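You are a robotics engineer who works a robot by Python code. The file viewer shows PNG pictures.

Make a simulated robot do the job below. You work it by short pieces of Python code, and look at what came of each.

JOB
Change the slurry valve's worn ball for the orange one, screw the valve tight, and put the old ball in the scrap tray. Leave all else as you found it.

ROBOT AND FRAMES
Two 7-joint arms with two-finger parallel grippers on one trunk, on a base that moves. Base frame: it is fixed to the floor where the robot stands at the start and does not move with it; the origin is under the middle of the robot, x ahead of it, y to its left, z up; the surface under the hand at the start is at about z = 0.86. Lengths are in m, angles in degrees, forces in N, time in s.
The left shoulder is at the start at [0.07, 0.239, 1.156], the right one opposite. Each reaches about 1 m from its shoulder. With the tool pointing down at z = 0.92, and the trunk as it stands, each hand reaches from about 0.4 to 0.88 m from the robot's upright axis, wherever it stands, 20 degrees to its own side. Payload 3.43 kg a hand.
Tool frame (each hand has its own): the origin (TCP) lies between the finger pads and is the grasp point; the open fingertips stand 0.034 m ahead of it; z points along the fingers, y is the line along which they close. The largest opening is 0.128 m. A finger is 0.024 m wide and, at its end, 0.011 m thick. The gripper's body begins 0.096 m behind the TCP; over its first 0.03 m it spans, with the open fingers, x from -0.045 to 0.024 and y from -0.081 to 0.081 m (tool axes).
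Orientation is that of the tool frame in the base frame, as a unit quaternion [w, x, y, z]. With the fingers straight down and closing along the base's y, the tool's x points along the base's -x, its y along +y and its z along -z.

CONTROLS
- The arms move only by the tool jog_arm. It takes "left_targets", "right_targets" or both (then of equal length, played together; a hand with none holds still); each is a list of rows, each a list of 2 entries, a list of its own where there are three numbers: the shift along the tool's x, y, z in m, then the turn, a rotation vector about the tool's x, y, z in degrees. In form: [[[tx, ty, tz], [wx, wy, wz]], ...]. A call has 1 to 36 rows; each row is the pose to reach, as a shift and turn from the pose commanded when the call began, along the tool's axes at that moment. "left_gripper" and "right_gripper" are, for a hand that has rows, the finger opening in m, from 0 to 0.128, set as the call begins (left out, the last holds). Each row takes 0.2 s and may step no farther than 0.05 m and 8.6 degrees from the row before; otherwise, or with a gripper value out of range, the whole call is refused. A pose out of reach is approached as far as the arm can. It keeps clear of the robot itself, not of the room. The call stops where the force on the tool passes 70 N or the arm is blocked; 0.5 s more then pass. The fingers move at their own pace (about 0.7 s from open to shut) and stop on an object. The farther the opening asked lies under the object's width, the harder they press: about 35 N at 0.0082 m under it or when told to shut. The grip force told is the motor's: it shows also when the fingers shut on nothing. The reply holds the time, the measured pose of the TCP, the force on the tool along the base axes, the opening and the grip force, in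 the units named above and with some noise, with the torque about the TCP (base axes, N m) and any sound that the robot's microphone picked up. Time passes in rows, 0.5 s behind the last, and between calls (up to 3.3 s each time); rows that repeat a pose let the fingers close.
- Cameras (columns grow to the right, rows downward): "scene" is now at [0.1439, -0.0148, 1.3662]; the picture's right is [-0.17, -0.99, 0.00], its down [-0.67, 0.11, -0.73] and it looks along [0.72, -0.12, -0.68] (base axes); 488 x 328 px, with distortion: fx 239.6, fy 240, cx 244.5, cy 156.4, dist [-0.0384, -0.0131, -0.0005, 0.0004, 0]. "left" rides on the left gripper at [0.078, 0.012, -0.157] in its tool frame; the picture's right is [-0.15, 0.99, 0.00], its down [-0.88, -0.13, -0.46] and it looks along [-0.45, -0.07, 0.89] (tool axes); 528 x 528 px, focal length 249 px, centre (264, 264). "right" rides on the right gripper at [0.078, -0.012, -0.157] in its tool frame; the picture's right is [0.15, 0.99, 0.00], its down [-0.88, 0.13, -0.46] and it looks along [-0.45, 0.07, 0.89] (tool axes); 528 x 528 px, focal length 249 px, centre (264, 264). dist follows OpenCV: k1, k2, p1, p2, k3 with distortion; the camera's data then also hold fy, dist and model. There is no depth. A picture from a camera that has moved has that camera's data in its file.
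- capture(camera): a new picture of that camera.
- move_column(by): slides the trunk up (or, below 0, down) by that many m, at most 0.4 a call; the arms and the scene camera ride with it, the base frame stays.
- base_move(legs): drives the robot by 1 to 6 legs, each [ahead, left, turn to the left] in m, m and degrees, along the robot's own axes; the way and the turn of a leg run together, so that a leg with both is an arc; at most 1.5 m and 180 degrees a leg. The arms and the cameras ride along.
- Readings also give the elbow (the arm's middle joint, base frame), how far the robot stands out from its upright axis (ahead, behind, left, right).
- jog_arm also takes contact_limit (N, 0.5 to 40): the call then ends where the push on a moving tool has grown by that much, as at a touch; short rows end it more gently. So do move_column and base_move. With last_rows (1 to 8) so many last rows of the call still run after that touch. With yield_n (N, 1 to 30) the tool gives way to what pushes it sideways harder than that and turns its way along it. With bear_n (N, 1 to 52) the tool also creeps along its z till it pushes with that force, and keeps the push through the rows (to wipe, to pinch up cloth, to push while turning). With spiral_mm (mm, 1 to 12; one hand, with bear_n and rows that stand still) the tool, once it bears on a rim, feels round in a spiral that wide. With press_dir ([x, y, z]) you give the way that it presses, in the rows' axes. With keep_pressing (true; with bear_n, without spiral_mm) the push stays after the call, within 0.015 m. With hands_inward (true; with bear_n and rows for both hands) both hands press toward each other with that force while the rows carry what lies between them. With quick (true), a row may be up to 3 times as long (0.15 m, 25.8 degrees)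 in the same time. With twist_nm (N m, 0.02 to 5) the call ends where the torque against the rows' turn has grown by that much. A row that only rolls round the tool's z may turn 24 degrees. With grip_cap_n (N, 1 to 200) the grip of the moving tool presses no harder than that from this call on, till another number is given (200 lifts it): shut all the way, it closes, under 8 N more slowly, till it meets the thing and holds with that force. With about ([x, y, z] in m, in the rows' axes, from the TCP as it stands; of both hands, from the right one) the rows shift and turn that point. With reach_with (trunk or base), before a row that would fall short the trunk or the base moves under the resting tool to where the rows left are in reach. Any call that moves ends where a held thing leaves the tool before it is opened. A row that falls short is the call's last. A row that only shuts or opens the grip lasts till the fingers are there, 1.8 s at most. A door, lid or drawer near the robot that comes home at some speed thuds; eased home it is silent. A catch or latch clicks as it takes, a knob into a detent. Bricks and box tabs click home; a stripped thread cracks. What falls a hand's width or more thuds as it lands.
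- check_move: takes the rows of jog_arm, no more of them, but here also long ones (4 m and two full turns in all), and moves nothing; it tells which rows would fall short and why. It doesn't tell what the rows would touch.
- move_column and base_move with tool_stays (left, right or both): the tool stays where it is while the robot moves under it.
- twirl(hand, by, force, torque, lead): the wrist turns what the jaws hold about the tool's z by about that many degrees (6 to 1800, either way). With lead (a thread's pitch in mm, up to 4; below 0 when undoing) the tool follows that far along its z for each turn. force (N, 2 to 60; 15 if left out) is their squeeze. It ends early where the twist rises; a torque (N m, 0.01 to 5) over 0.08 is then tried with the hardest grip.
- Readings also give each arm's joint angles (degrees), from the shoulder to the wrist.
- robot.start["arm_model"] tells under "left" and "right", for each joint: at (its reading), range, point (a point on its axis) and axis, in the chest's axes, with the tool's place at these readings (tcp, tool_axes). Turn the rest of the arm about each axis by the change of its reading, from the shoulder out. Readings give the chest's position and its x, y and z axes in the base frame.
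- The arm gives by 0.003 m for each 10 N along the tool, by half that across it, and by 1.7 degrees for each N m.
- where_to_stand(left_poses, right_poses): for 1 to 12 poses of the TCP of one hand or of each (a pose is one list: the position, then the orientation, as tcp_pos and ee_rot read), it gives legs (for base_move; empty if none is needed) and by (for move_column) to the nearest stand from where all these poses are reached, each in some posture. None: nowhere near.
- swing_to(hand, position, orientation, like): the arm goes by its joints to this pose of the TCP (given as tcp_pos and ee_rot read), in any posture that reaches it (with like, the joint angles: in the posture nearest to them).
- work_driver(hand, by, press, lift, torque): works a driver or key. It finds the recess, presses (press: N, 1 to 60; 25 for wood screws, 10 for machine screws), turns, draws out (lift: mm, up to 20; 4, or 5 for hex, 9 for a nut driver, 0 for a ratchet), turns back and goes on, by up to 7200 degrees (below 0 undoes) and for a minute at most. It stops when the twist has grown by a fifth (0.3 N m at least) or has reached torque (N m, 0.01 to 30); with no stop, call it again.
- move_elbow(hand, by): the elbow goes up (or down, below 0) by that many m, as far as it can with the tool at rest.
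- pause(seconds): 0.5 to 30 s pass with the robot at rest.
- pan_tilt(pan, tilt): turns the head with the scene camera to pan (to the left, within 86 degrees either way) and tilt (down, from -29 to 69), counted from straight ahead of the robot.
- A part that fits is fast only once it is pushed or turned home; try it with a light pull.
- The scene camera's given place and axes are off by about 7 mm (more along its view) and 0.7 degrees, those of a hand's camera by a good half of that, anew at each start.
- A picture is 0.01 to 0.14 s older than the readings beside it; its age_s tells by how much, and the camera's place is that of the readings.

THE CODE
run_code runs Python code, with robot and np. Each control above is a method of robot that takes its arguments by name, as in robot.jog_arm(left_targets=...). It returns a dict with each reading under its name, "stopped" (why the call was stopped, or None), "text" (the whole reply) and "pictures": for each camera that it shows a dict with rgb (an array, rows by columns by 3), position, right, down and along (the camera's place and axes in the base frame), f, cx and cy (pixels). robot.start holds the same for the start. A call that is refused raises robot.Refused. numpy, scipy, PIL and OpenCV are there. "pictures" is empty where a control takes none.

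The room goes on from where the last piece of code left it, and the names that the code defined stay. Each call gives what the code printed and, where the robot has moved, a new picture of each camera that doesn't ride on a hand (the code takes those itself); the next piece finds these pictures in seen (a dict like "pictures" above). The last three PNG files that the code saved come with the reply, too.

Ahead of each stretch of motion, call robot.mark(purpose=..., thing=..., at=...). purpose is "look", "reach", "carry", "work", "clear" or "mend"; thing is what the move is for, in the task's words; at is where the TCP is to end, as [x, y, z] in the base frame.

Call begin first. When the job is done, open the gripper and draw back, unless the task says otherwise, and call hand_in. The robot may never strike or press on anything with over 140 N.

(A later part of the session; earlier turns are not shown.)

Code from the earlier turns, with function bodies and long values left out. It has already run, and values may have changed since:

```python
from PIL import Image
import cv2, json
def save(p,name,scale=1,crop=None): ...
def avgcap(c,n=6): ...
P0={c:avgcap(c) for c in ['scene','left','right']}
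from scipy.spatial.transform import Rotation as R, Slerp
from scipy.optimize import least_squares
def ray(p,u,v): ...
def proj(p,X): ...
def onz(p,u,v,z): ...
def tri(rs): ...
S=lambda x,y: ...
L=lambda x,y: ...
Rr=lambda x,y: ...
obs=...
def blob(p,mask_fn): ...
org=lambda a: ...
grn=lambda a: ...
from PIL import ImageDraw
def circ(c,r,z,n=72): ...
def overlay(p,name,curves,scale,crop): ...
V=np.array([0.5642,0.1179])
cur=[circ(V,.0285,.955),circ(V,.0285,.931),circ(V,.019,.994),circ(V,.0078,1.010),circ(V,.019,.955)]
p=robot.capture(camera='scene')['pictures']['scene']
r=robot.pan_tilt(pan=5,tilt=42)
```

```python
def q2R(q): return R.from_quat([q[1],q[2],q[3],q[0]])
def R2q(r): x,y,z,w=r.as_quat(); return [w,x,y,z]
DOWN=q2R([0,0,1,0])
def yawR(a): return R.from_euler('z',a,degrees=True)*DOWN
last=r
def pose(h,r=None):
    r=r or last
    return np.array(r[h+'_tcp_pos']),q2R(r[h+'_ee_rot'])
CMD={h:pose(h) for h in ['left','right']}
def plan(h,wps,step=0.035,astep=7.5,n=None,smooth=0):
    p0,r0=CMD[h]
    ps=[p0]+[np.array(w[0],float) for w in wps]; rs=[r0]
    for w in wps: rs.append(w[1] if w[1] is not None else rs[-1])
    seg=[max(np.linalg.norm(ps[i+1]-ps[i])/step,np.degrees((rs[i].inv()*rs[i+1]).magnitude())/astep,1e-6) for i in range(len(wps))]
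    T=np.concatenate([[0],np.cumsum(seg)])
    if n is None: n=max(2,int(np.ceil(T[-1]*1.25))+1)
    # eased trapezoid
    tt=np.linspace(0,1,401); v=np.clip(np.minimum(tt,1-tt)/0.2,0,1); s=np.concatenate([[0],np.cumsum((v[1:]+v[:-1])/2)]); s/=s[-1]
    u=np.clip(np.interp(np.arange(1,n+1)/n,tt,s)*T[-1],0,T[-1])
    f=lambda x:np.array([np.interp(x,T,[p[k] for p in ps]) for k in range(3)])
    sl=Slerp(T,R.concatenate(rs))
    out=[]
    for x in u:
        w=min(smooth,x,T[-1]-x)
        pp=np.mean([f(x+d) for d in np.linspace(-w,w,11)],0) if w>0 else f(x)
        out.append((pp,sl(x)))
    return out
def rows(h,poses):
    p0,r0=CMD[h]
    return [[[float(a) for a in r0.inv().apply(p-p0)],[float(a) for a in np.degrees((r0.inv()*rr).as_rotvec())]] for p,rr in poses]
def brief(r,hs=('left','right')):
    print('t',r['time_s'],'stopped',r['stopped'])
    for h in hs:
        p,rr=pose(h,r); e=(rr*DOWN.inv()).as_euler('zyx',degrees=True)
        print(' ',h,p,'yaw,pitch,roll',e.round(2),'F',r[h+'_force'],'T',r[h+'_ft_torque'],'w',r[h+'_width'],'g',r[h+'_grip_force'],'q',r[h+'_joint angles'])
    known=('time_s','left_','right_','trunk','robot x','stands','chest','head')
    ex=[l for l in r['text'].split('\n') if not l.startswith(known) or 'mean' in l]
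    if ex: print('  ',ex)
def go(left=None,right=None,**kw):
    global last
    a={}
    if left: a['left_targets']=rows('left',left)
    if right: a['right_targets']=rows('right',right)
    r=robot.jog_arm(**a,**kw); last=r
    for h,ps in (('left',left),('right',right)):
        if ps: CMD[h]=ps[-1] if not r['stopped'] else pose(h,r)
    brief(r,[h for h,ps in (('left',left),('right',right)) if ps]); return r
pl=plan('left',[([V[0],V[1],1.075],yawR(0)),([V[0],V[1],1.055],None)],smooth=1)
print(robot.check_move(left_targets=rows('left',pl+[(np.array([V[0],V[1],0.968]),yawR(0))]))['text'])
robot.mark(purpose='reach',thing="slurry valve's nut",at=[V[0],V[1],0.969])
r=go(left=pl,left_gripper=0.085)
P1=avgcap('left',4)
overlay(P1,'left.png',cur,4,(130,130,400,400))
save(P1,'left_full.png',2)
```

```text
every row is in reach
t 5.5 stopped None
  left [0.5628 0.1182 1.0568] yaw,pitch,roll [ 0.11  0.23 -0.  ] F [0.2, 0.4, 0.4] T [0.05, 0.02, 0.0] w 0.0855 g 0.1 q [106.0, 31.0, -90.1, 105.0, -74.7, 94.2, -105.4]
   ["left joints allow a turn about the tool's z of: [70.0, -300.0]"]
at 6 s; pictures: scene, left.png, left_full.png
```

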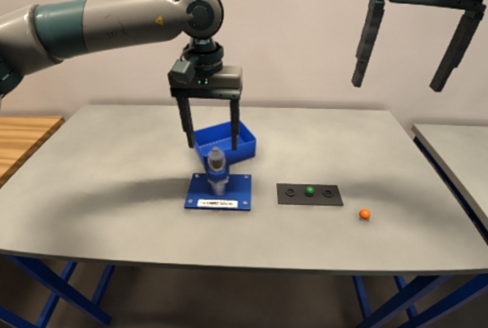

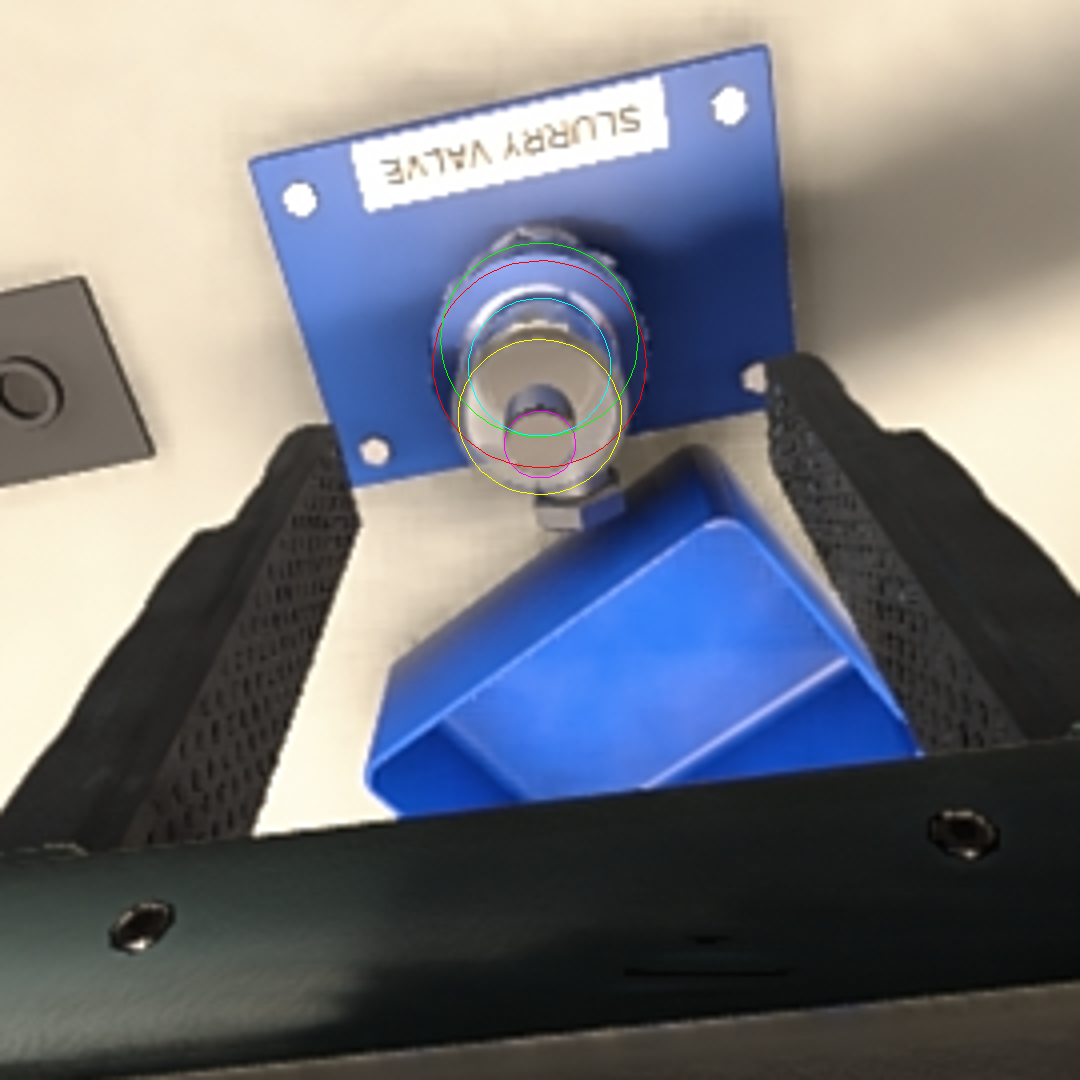

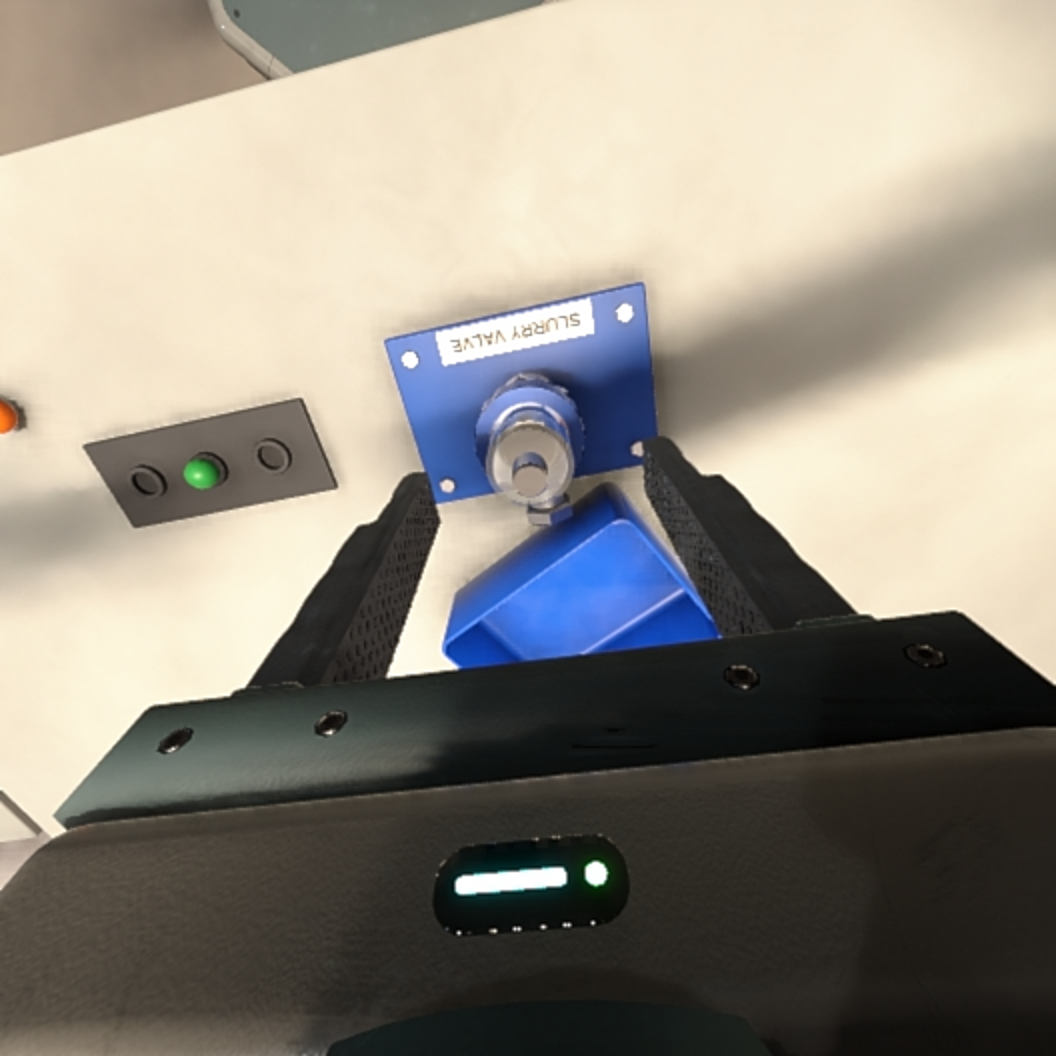

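```python
def fingers(h,r=None,w=None):
    r=r or last
    p,rr=pose(h,r); w=w or r[h+'_width']
    out=[]
    for s in (-1,1):
        out.append(p+rr.apply(np.array([[.012,s*w/2,-.08],[.012,s*w/2,.034],[-.012,s*w/2,.034],[-.012,s*w/2,-.08]])))
    for s in (-1,1):
        out.append(p+rr.apply(np.array([[0,s*w/2,-.08],[0,s*w/2,.034]])))
    return out
R1=last
print(P1['position'],pose('left')[1].inv().apply(P1['position']-pose('left')[0]))
print(pose('left',robot.start)[1].inv().apply(P0['left']['position']-pose('left',robot.start)[0]))
print(pose('right',robot.start)[1].inv().apply(P0['right']['position']-pose('right',robot.start)[0]))
overlay(P1,'a.png',fingers('left'),5,(120,195,400,360))
overlay(P0['left'],'b.png',fingers('left',robot.start),4,(100,195,470,360))
overlay(P0['right'],'c.png',fingers('right',robot.start),4,(60,195,430,360))
print(robot.capture(camera='left').keys())
```

```text
[0.4846 0.1292 1.2131] [ 0.0788  0.0112 -0.156 ]
[ 0.0785  0.0119 -0.1549]
[ 0.0783 -0.012  -0.157 ]
dict_keys(['stopped', 'text', 'taken', 'pictures'])
at 6 s; pictures: a.png, b.png, c.png
```

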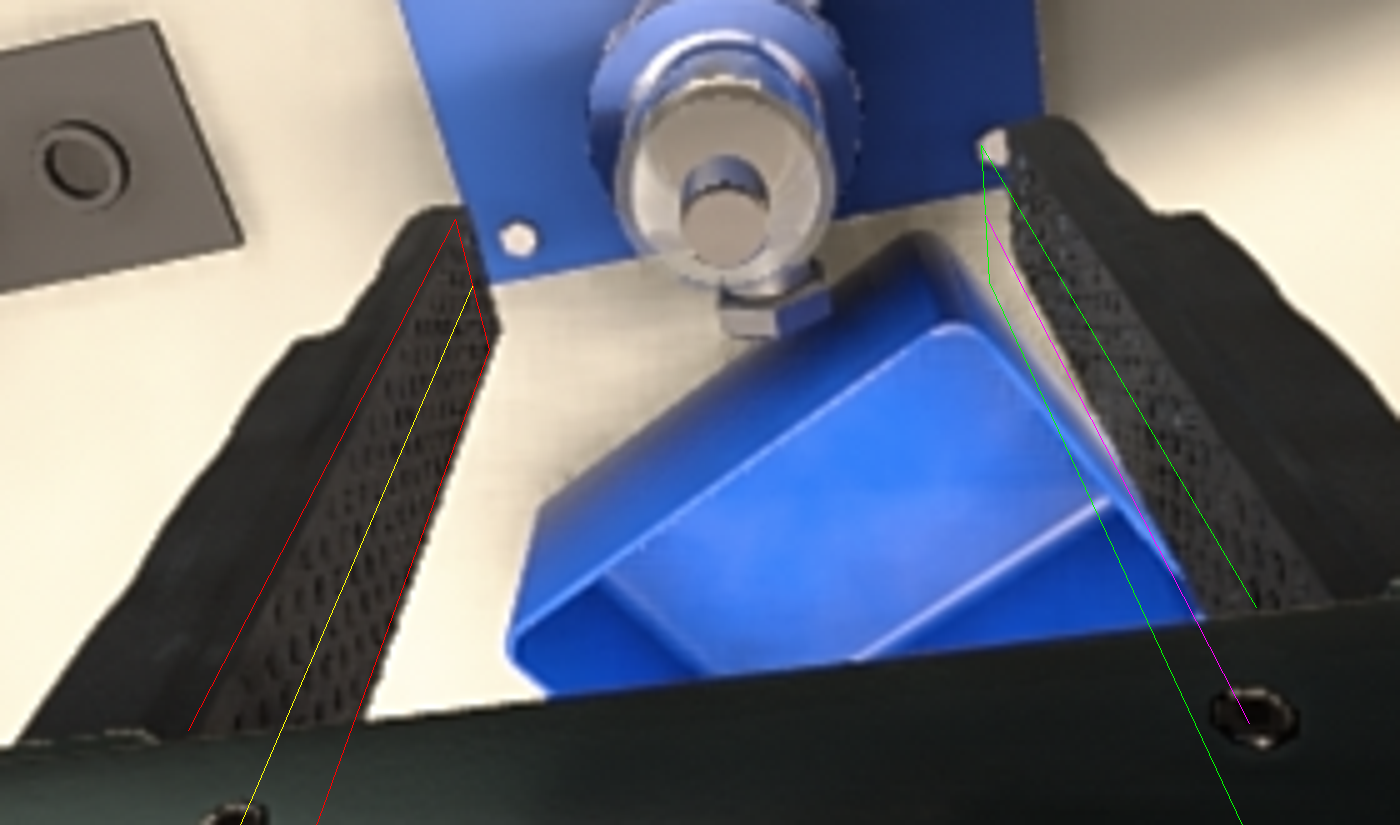

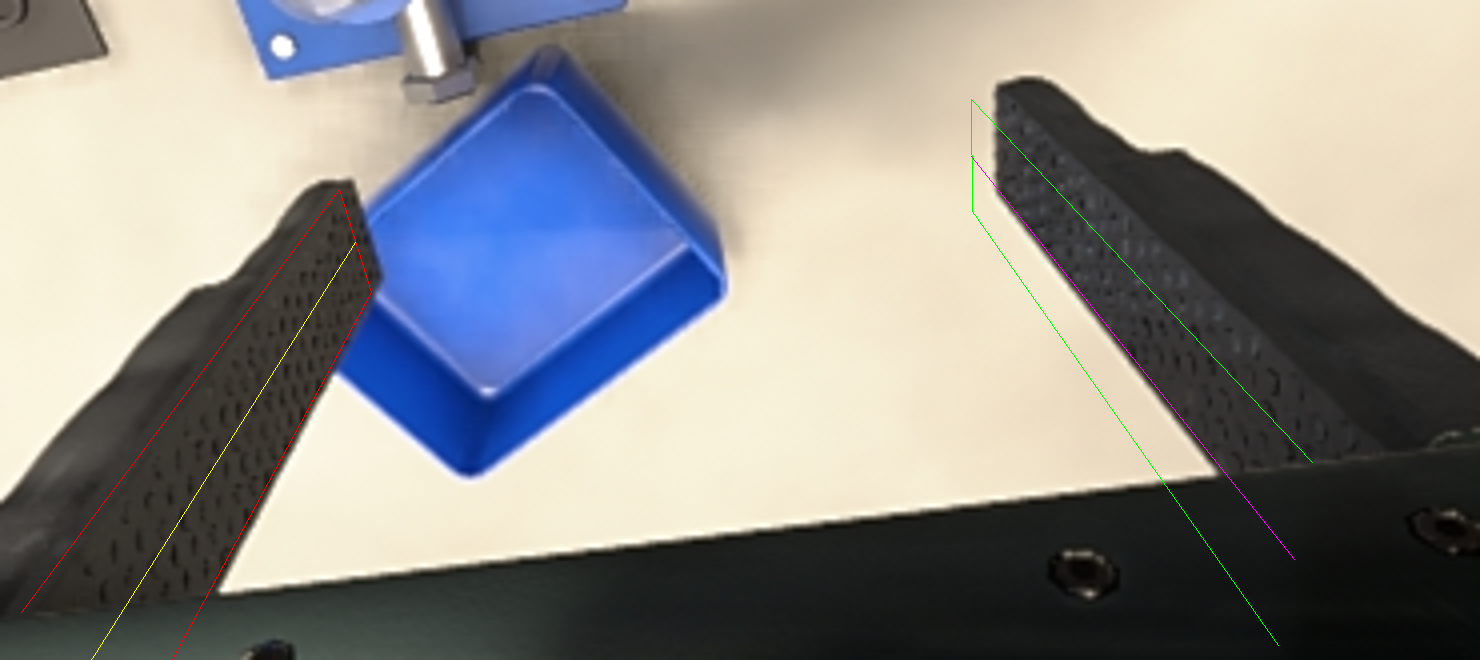

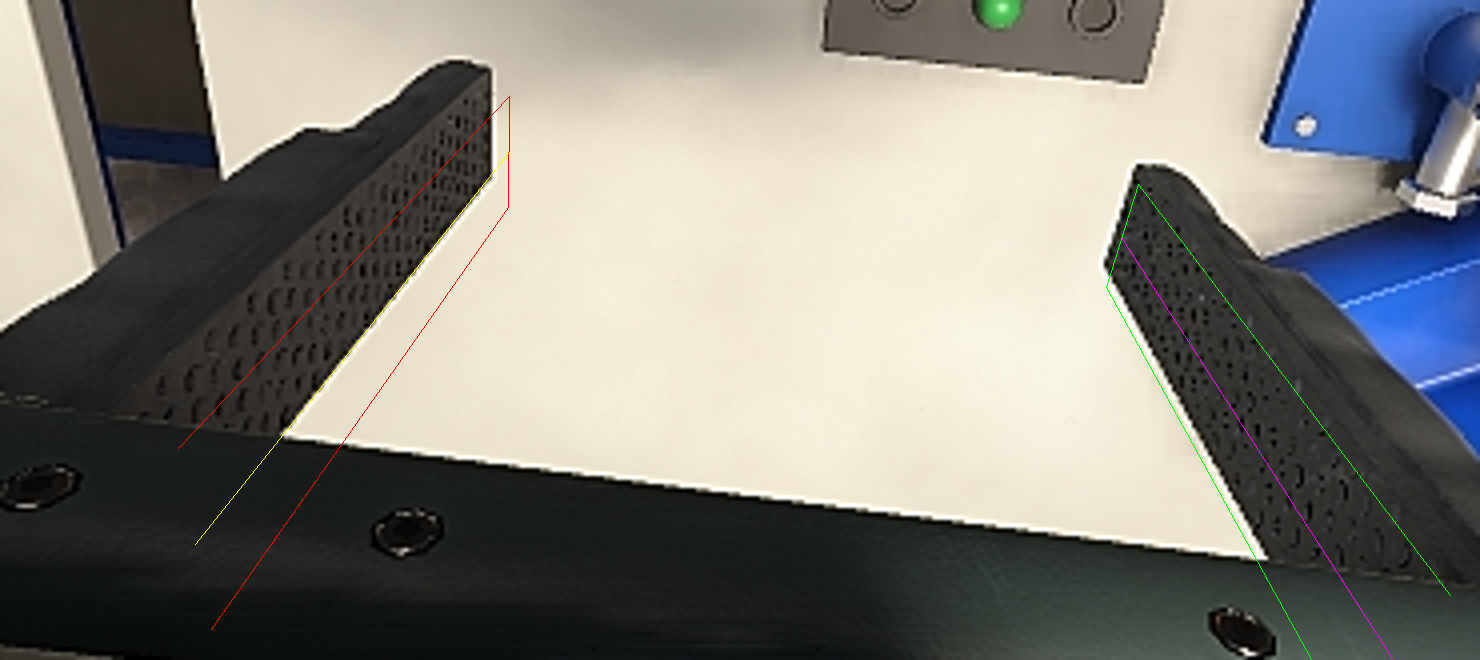

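```python
PSr=p
PS1=avgcap('scene',6)
save(PS1,'a.png',6,(175,130,380,230))
save(PSr,'b.png',5,(0,185,230,325))
save(P1,'c.png',4,(0,130,340,280))
print(PSr['position'],PS1['position'])
```

```text
[ 0.125  -0.0621  1.3738] [0.1453 0.0074 1.3678]
at 6 s; pictures: a.png, b.png, c.png
```

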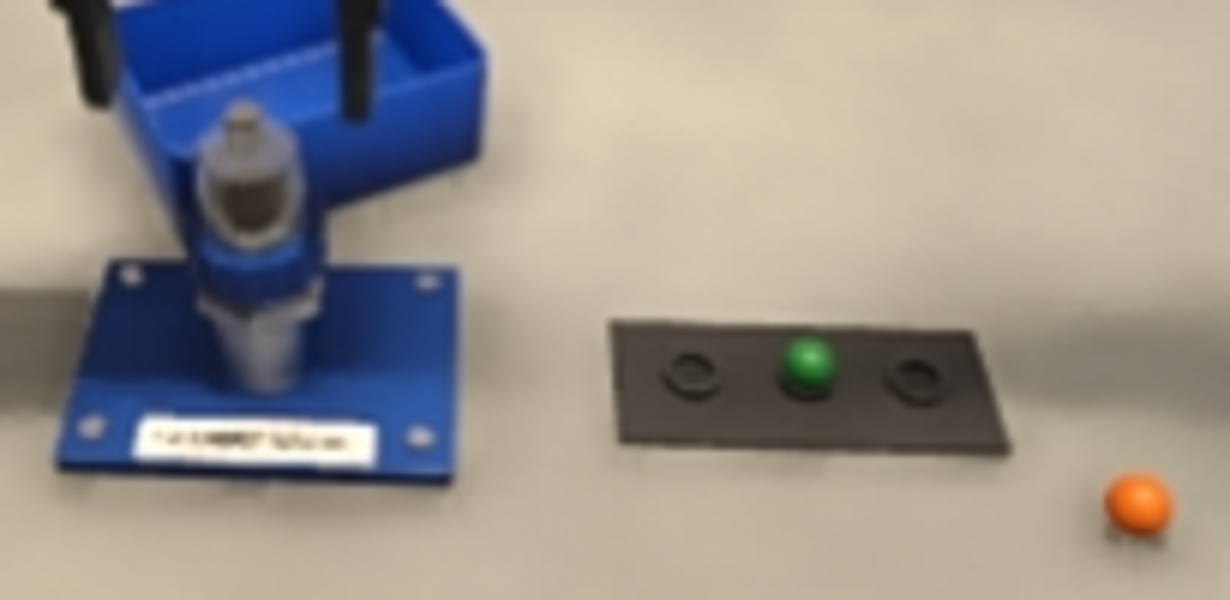

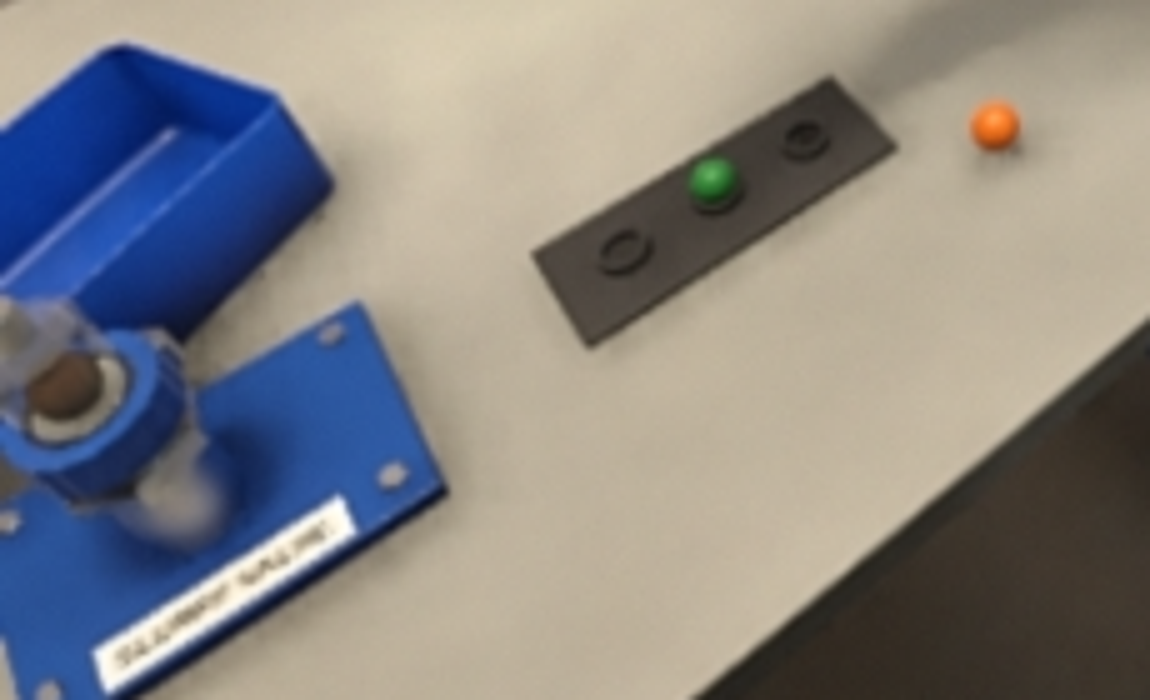

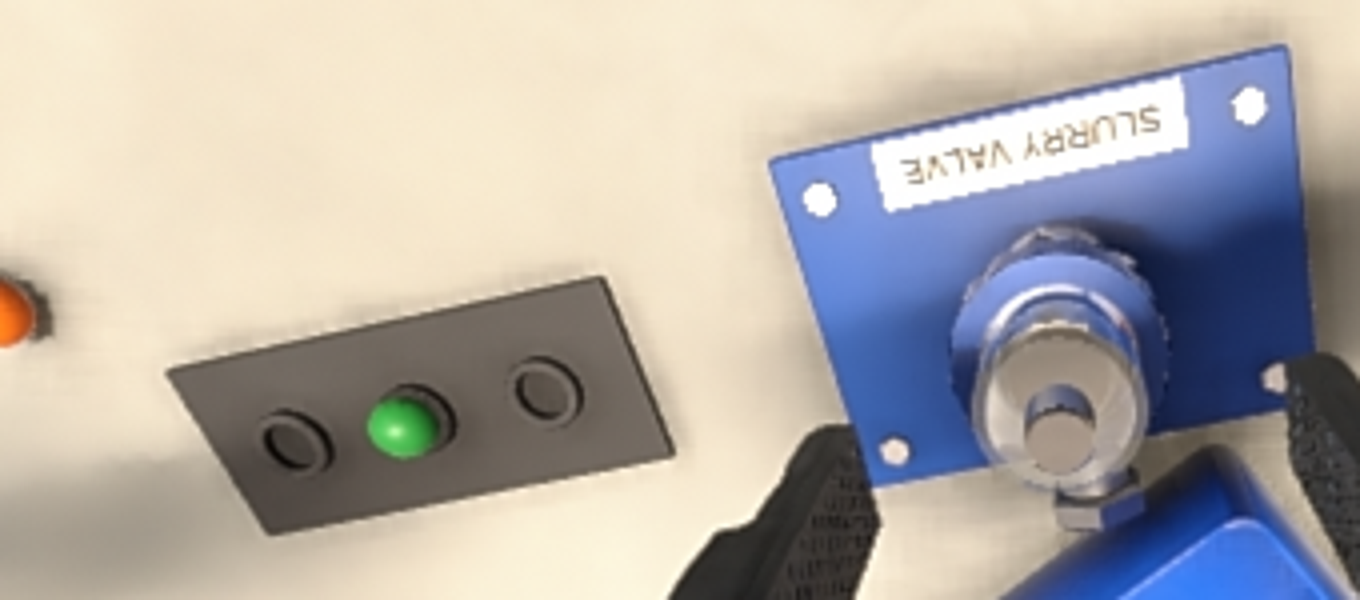

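```python
def cv(x0,y0,s): return lambda x,y:(x0+x/s-.5,y0+y/s-.5)
A=cv(175,130,6);B=cv(0,185,5);C=cv(0,130,4);S2=cv(215,150,8);L2=cv(10,150,9);R2=cv(230,130,8)
views={'s0':('scene',P0['scene']),'l0':('left',P0['left']),'r0':('right',P0['right']),'s1':('scene',PS1),'sr':('scene',PSr),'l1':('left',P1)}
O={'boltNL':dict(s0=S(195,783),l0=L(932,165),r0=Rr(868,265),s1=A(92,426),l1=C(1249,104)),
'boltNR':dict(s0=S(773,687),l0=L(184,342),r0=Rr(240,196),s1=A(420,436),sr=B(393,474),l1=C(820,199)),
'boltFL':dict(s0=S(230,508),l0=L(1052,683),s1=A(131,274)),
'boltFR':dict(s0=S(752,427),l0=L(367,824),r0=Rr(103,598),s1=A(428,281),sr=B(331,333),l1=C(894,451)),
'top':dict(s0=S(362,195),l0=L(393,648),r0=Rr(945,648),s1=A(243,112),l1=C(1060,440)),
'ball':dict(s0=S(407,350),l0=L(492,592),r0=Rr(760,565),sr=B(66,386)),
'nuttop':dict(s0=S(417,378),l0=L(507,578),r0=Rr(728,550),l1=C(1060,358)),
'orange':dict(s0=S2(772,331),r0=R2(153,177),s1=A(1139,503),sr=B(995,126)),
'green':dict(s0=S2(351,232),r0=R2(640,532),l0=L2(537,462),s1=A(809,363),sr=B(714,180),l1=C(403,427)),
'matNL':dict(s0=S2(127,383),r0=R2(998,412),l0=L2(890,180),s1=A(620,442),sr=B(590,348),l1=C(601,277)),
'matFL':dict(s0=S2(94,229),r0=R2(932,688),l0=L2(1048,522),s1=A(610,320),sr=B(531,255),l1=C(672,455)),
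'matNR':dict(s0=S2(615,298),r0=R2(313,338),l0=L2(108,363),s1=A(1011,452),sr=B(897,146),l1=C(165,372)),
'matFR':dict(s0=S2(546,154),r0=R2(285,620),l0=L2(311,690),s1=A(973,332),sr=B(832,76),l1=C(270,535)),
}
Fa=cv(120,195,5);Fb=cv(100,195,4);Fc=cv(60,195,4);H=cv(0,0,2)
MOUNT={'left':np.array([.078,.012,-.157]),'right':np.array([.078,-.012,-.157])}
def camR(p):
    M=np.stack([p['right'],p['down'],p['along']],1); return R.from_matrix(M)
MR={h:pose(h,robot.start)[1].inv()*camR(P0[h]) for h in MOUNT}
def toolcam(h):
    M=MR[h].as_matrix(); return dict(position=MOUNT[h],right=M[:,0],down=M[:,1],along=M[:,2],f=248.9,cx=264.,cy=264.)
def corr(p,e):
    q=dict(p); M=camR(p); q['position']=np.array(p['position'])+M.apply(e[:3]); M=(M*R.from_rotvec(e[3:6])).as_matrix()
    q['right'],q['down'],q['along']=M[:,0],M[:,1],M[:,2]
    if 'dist' not in p: q['cx']=p['cx']-.5;q['cy']=p['cy']-.5
    return q
FO=[('left',.0855,-1,1,Fa(467,207)),('left',.0855,-1,-1,Fa(501,328)),('left',.0855,1,1,Fa(1006,126)),('left',.0855,1,-1,Fa(1014,256)),
('left',.1278,-1,1,Fb(352,181)),('left',.1278,-1,-1,Fb(383,275)),('left',.1278,1,1,Fb(995,85)),('left',.1278,1,-1,Fb(996,191)),
('right',.1283,-1,1,Fc(491,68)),('right',.1283,-1,-1,Fc(492,176)),('right',.1283,1,1,Fc(1135,165)),('right',.1283,1,-1,Fc(1105,265))]
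SO=[('left',-1,1,H(175,740)),('left',-1,0,H(331,722)),('left',1,0,Fb(1084,573)),('left',1,1,H(925,655)),
('right',-1,1,Fc(40,487)),('right',-1,0,Fc(407,532)),('right',1,0,Fc(1242,632)),('right',1,1,H(901,724))]
def BA():
    names=list(O); cams=['scene','left','right']
    X0=[tri([ray(views[v][1],*uv) for v,uv in O[k].items()])[0] for k in names]
    x0=np.concatenate([np.zeros(18),[.0115,.034,0,0],[.024,-.098,.03,.058],np.ravel(X0)])
    def res(x):
        E={c:x[6*i:6*i+6] for i,c in enumerate(cams)}; hw,tz,dw,dx=x[18:22]; sx,sz,y0,y1=x[22:26]; X=x[26:].reshape(-1,3); out=[]
        cp={v:corr(p,E[c]) for v,(c,p) in views.items()}; tc={h:corr(toolcam(h),E[h]) for h in MOUNT}
        for k,Xk in zip(names,X):
            for v,uv in O[k].items(): out+=list((proj(cp[v],Xk)[0]-uv)/.4)
        for h,w,s,a,uv in FO: out+=list((proj(tc[h],np.array([a*hw+dx,s*(w+dw)/2,tz]))[0]-uv)/.5)
        for h,s,i,uv in SO: out+=list((proj(tc[h],np.array([sx,s*(y0,y1)[i],sz]))[0]-uv)/.6)
        for c in cams:
            k=1 if c=='scene' else .55
            out+=list(E[c][:3]/(.005*k))+list(E[c][3:]/(np.radians(.5)*k))
        out+=[(hw-.012)/.001,(tz-.034)/.001,dw/.002,dx/.0005,(sx-.024)/.003,(sz+.098)/.01]
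        return np.array(out)
    s=least_squares(res,x0,x_scale=0.001,loss='soft_l1'); x=s.x
    cov=np.sqrt(np.diag(np.linalg.inv(s.jac.T@s.jac)))
    E={c:x[6*i:6*i+6] for i,c in enumerate(cams)}
    print('rms',np.sqrt(np.mean(s.fun**2)))
    for c in cams: print(c,E[c][:3],np.degrees(E[c][3:]))
    print(x[18:26]); X=dict(zip(names,x[26:].reshape(-1,3)))
    for i,k in enumerate(names): print(k,X[k],cov[26+3*i:29+3*i])
    return E,X
E,X=BA()
```

```text
rms 0.7499050168391805
scene [-0.0023  0.0003  0.0081] [ 0.4164  0.0745 -0.2248]
left [-0.0025  0.004   0.0043] [ 0.6365 -0.4662  0.1904]
right [0.0018 0.0072 0.0055] [ 0.8028 -0.0845 -0.479 ]
[ 0.0111  0.0337  0.0004 -0.0004  0.0185 -0.1011  0.0304  0.0553]
boltNL [0.5153 0.1809 0.874 ] [0.0011 0.0006 0.0027]
boltNR [0.5224 0.0418 0.8746] [0.001  0.0005 0.0024]
boltFL [0.606  0.1858 0.872 ] [0.0013 0.0007 0.0028]
boltFR [0.6116 0.0462 0.874 ] [0.0012 0.0006 0.0026]
top [0.5652 0.1141 1.0105] [0.001  0.0004 0.0022]
ball [0.5647 0.1143 0.9646] [0.001  0.0005 0.0023]
nuttop [0.5634 0.1143 0.9554] [0.0011 0.0004 0.0023]
orange [ 0.5154 -0.2534  0.8725] [0.0013 0.001  0.0027]
green [ 0.5755 -0.125   0.877 ] [0.0012 0.0007 0.0025]
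matNL [ 0.5368 -0.043   0.8624] [0.0011 0.0006 0.0025]
matFL [ 0.6042 -0.039   0.8639] [0.0012 0.0006 0.0025]
matNR [ 0.5455 -0.211   0.863 ] [0.0012 0.0009 0.0026]
matFR [ 0.6138 -0.2072  0.8628] [0.0013 0.0009 0.0026]
at 6 s; pictures: none, as the robot has not moved
```

```python
V=np.array([0.5642,0.1140])
CMD['left']=pose('left')
robot.mark(purpose='reach',thing="slurry valve's nut",at=[0.5646,0.1146,0.9705])
r=go(left=plan('left',[([0.5646,0.1146,1.03],yawR(0)),([0.5646,0.1146,0.9705],None)],step=0.025,smooth=.5),left_gripper=0.074)
P2=avgcap('left',4); PS2=avgcap('scene',4); PR2=avgcap('right',4)
print(pose('left')[1].inv().apply(P2['position']-pose('left')[0]))
cur=[circ(V,.029,.955),circ(V,.029,.931),circ(V,.020,.992),circ(V,.0075,1.010)]
overlay(corr(P2,E['left']),'a.png',cur,4.5,(150,140,400,370))
overlay(corr(PS2,E['scene']),'b.png',cur,10,(175,130,260,215))
overlay(corr(PR2,E['right']),'c.png',cur,9,(400,170,528,280))
```

```text
t 7.1 stopped None
  left [0.5671 0.1137 0.969 ] yaw,pitch,roll [ 0.   -0.23  0.11] F [-0.8, -0.1, 0.4] T [0.03, 0.0, -0.02] w 0.0743 g 0.0 q [99.4, 31.1, -94.5, 107.9, -82.7, 87.9, -103.5]
   ["left joints allow a turn about the tool's z of: [60.0, -280.0]"]
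[ 0.0797  0.012  -0.1564]
at 7 s; pictures: scene, a.png, b.png, c.png
```

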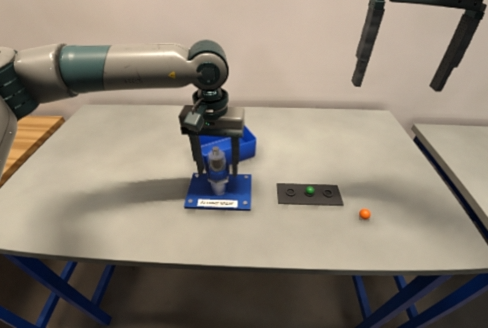

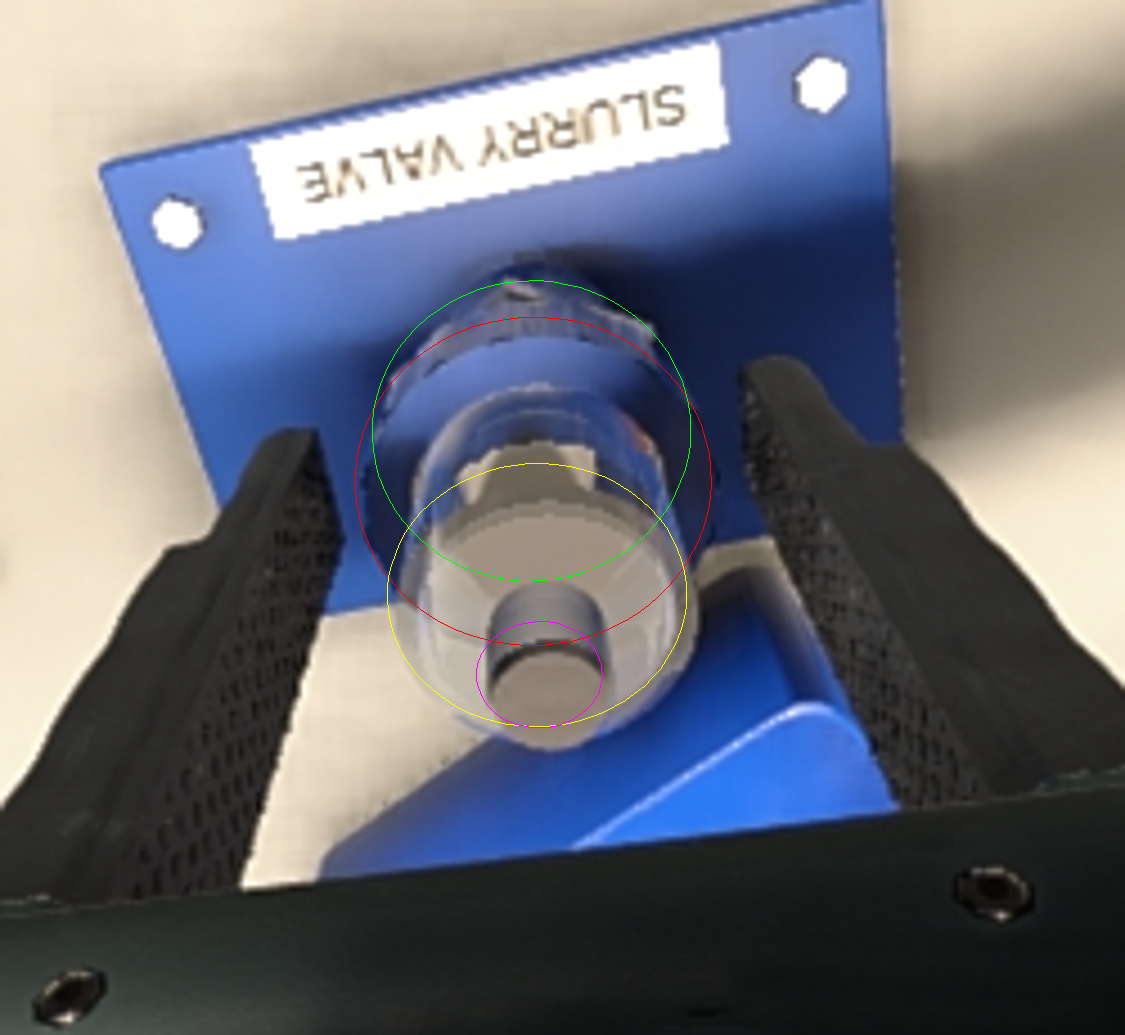

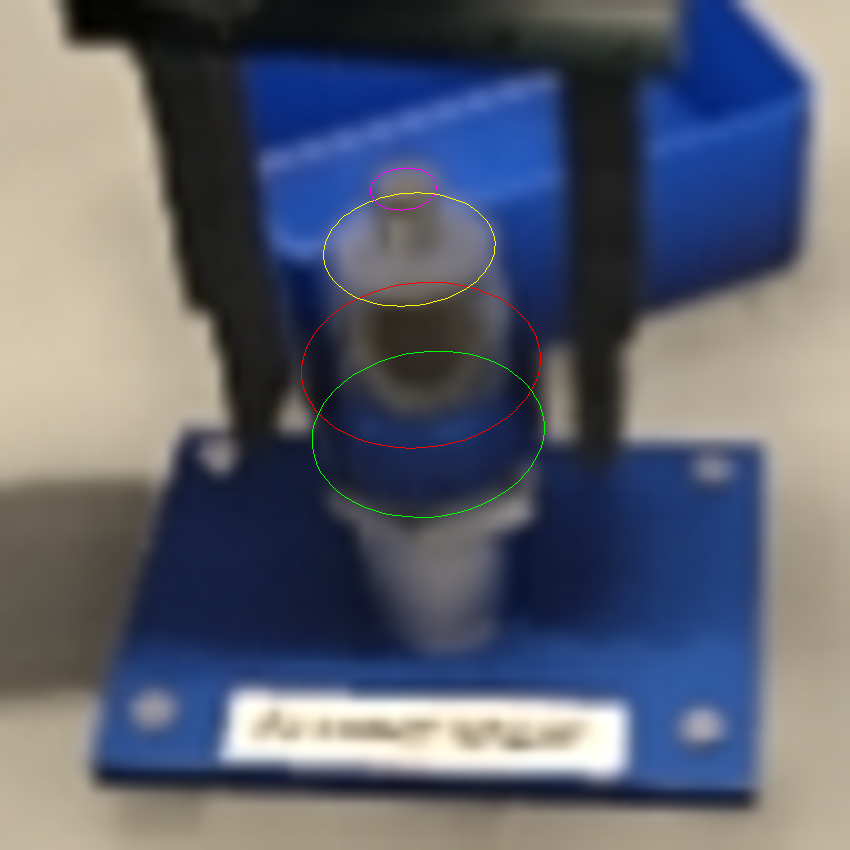

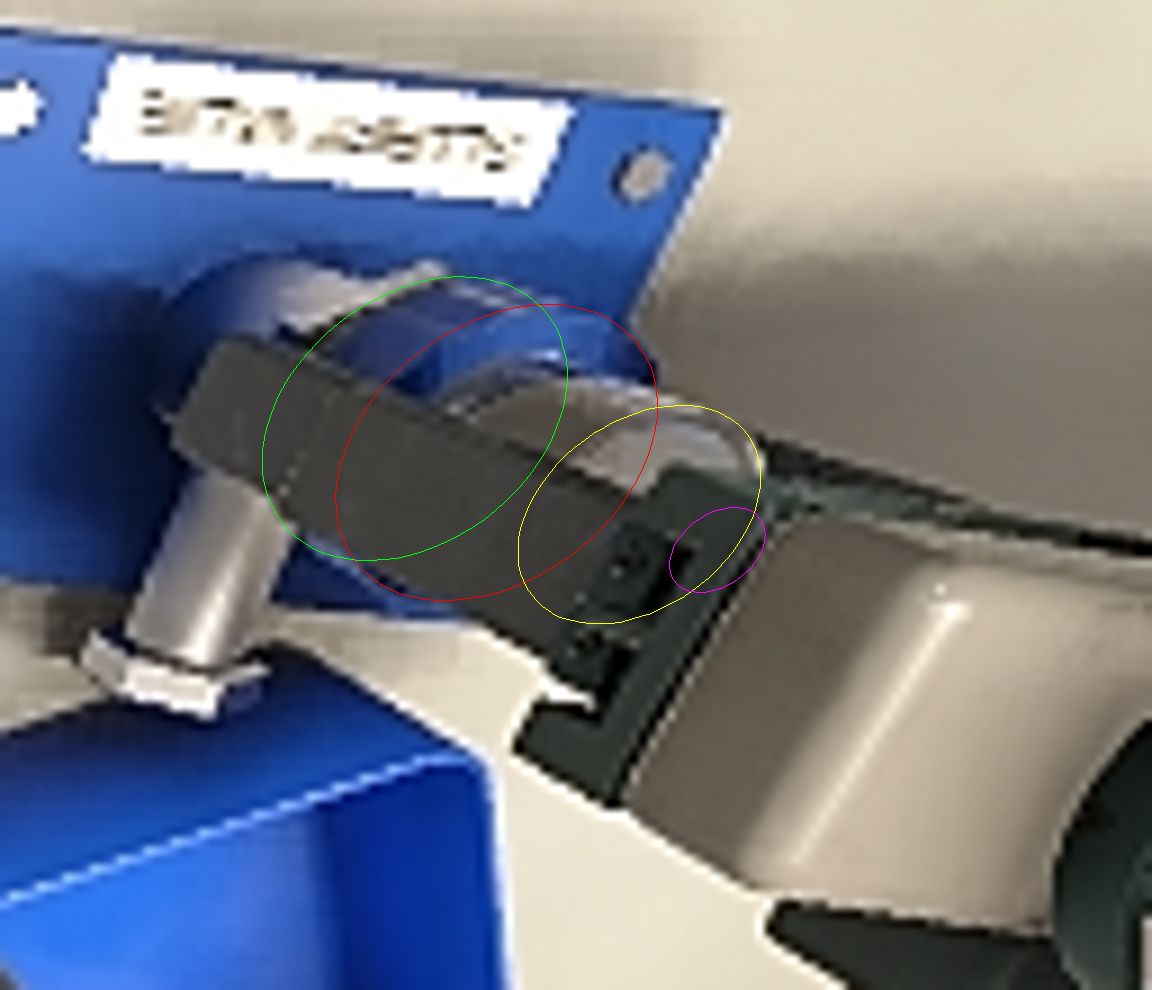

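```python
G=cv(150,140,4.5)
views['l2']=('left',P2)
O['boltNL']['l2']=G(820,84);O['boltNR']['l2']=G(177,223);O['top']['l2']=G(548,699)
E,X=BA()
tc=corr(toolcam('left'),E['left'])
for z in (-.044,-.041,-.038): print('top',onz(tc,*G(548,699),z))
def fitc(cam,pts,z):
    Q=np.array([onz(cam,*uv,z)[:2] for uv in pts])
    s=least_squares(lambda x:np.linalg.norm(Q-x[:2],axis=1)-x[2],[*Q.mean(0),.02]); return s.x,np.abs(s.fun).max()
pts=[G(540,335),G(450,357),G(395,410),G(364,490),G(372,560),G(630,358),G(690,417),G(716,490),G(708,555)]
for z in (.011,.014,.017): print('nut',z,fitc(tc,pts,z))
for z in (.092,.095,.098):
    a,b=onz(tc,*G(820,84),z),onz(tc,*G(177,223),z); print(z,a,b,np.linalg.norm(a-b))
q=dict(P2); q['rgb']=(255*(P2['rgb']/255.)**.6).astype(np.uint8); q.update(tc)
overlay(q,'a.png',[circ([0,0],.029,.014),circ([0,0],.029,.038),circ([0,0],.0075,-.041)],8,(205,185,335,320))
```

```text
rms 0.858370627086955
scene [-0.002  -0.0006  0.0076] [ 0.4561  0.0269 -0.2131]
left [-0.0032  0.0024  0.003 ] [ 0.186  -0.2924  0.1911]
right [0.0022 0.0057 0.0041] [ 0.3996 -0.1696 -0.5081]
[ 0.0112  0.0336  0.001  -0.0002  0.0207 -0.1026  0.0301  0.0548]
boltNL [0.5172 0.1815 0.8738] [0.0009 0.0005 0.0024]
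boltNR [0.5244 0.0423 0.8741] [0.0009 0.0005 0.0022]
boltFL [0.6077 0.1864 0.8724] [0.0012 0.0006 0.0027]
boltFR [0.6133 0.0465 0.8742] [0.0012 0.0006 0.0024]
top [0.566  0.1144 1.0115] [0.0009 0.0003 0.0019]
ball [0.5657 0.1146 0.9652] [0.001  0.0005 0.0021]
nuttop [0.5643 0.1144 0.9559] [0.0011 0.0004 0.0022]
orange [ 0.517  -0.2537  0.8725] [0.0012 0.0009 0.0026]
green [ 0.5772 -0.1252  0.877 ] [0.0011 0.0007 0.0023]
matNL [ 0.5383 -0.043   0.8623] [0.001  0.0005 0.0023]
matFL [ 0.6058 -0.0389  0.864 ] [0.0012 0.0006 0.0024]
matNR [ 0.5473 -0.2112  0.8625] [0.0011 0.0008 0.0024]
matFR [ 0.6157 -0.2075  0.8628] [0.0012 0.0008 0.0024]
top [-0.0005  0.0005 -0.044 ]
top [-0.0025  0.0003 -0.041 ]
top [-0.0045  0.0001 -0.038 ]
nut 0.011 (array([-0.001 ,  0.0004,  0.029 ]), np.float64(0.00047053499758204984))
nut 0.014 (array([-0.0024,  0.0003,  0.0295]), np.float64(0.0004790156542394154))
nut 0.017 (array([-0.0038,  0.0001,  0.03  ]), np.float64(0.0004874963109119841))
0.092 [0.048  0.0668 0.092 ] [ 0.0413 -0.0708  0.092 ] 0.1377503732041524
0.095 [0.0476 0.0675 0.095 ] [ 0.0409 -0.0718  0.095 ] 0.13942041226518004
0.098 [0.0473 0.0682 0.098 ] [ 0.0405 -0.0727  0.098 ] 0.14109045132620765
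at 7 s; pictures: a.png
```

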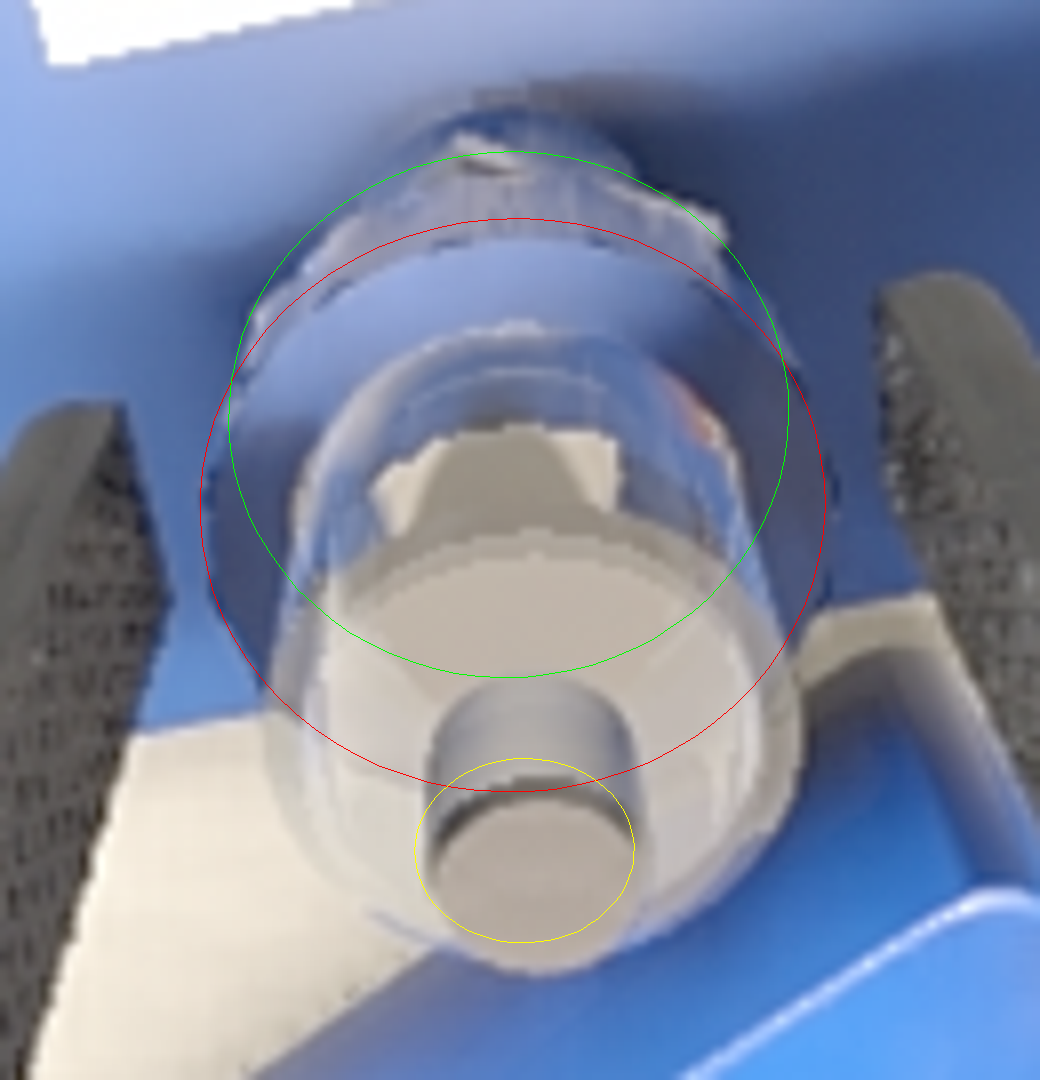

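```python
CMD['left']=(pose('left')[0],yawR(0))
t=CMD['left'][0]+[0.001,0.0003,0]
robot.mark(purpose='reach',thing="slurry valve's nut",at=list(t))
r=go(left=[(t,yawR(0))]*3,left_gripper=0.05)
```

```text
t 7.8 stopped None
  left [0.567  0.1141 0.9688] yaw,pitch,roll [ 0.   -0.23  0.23] F [-2.8, -0.3, 2.1] T [0.02, -0.01, -0.04] w 0.0581 g 27.8 q [99.4, 31.1, -94.5, 107.8, -82.7, 87.9, -103.6]
   ['left_mean force: [-2.21, 0.01, 1.82]', 'right_mean force: [0.3, -0.34, 0.14]', "left joints allow a turn about the tool's z of: [60.0, -280.0]"]
at 8 s; pictures: scene
```

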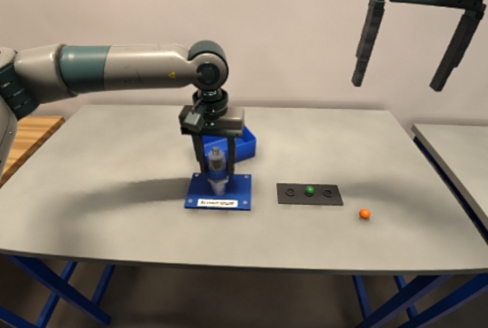

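```python
Rgrip=last
robot.mark(purpose='work',thing="slurry valve's nut",at=[0.567,0.1141,0.974])
r=robot.twirl(hand='left',by=-720,force=40,torque=3.0,lead=-2.5); last=r
brief(r,['left']); CMD['left']=pose('left')
P3=avgcap('left',3); PS3=avgcap('scene',4); PR3=avgcap('right',3)
def gam(p,g=.65):
    q=dict(p); q['rgb']=(255*(p['rgb']/255.)**g).astype(np.uint8); return q
save(gam(P3),'a.png',4,(150,140,400,370)); save(gam(PS3),'b.png',10,(175,130,260,215)); save(gam(PR3),'c.png',8,(400,170,528,280))
```

```text
t 38.1 stopped None
  left [0.5664 0.1137 0.9751] yaw,pitch,roll [179.66  -0.46   1.14] F [0.4, -0.9, 0.8] T [0.01, 0.0, -0.01] w 0.0734 g 0.0 q [90.6, 30.2, -81.8, 107.6, -87.8, 98.9, 77.2]
   ['left_mean force: [-0.26, 0.85, -0.11]', 'right_mean force: [0.07, -0.07, -0.24]', 'fingers rolled: -720.0', 'strokes: 5']
at 38 s; pictures: scene, a.png, b.png, c.png
```

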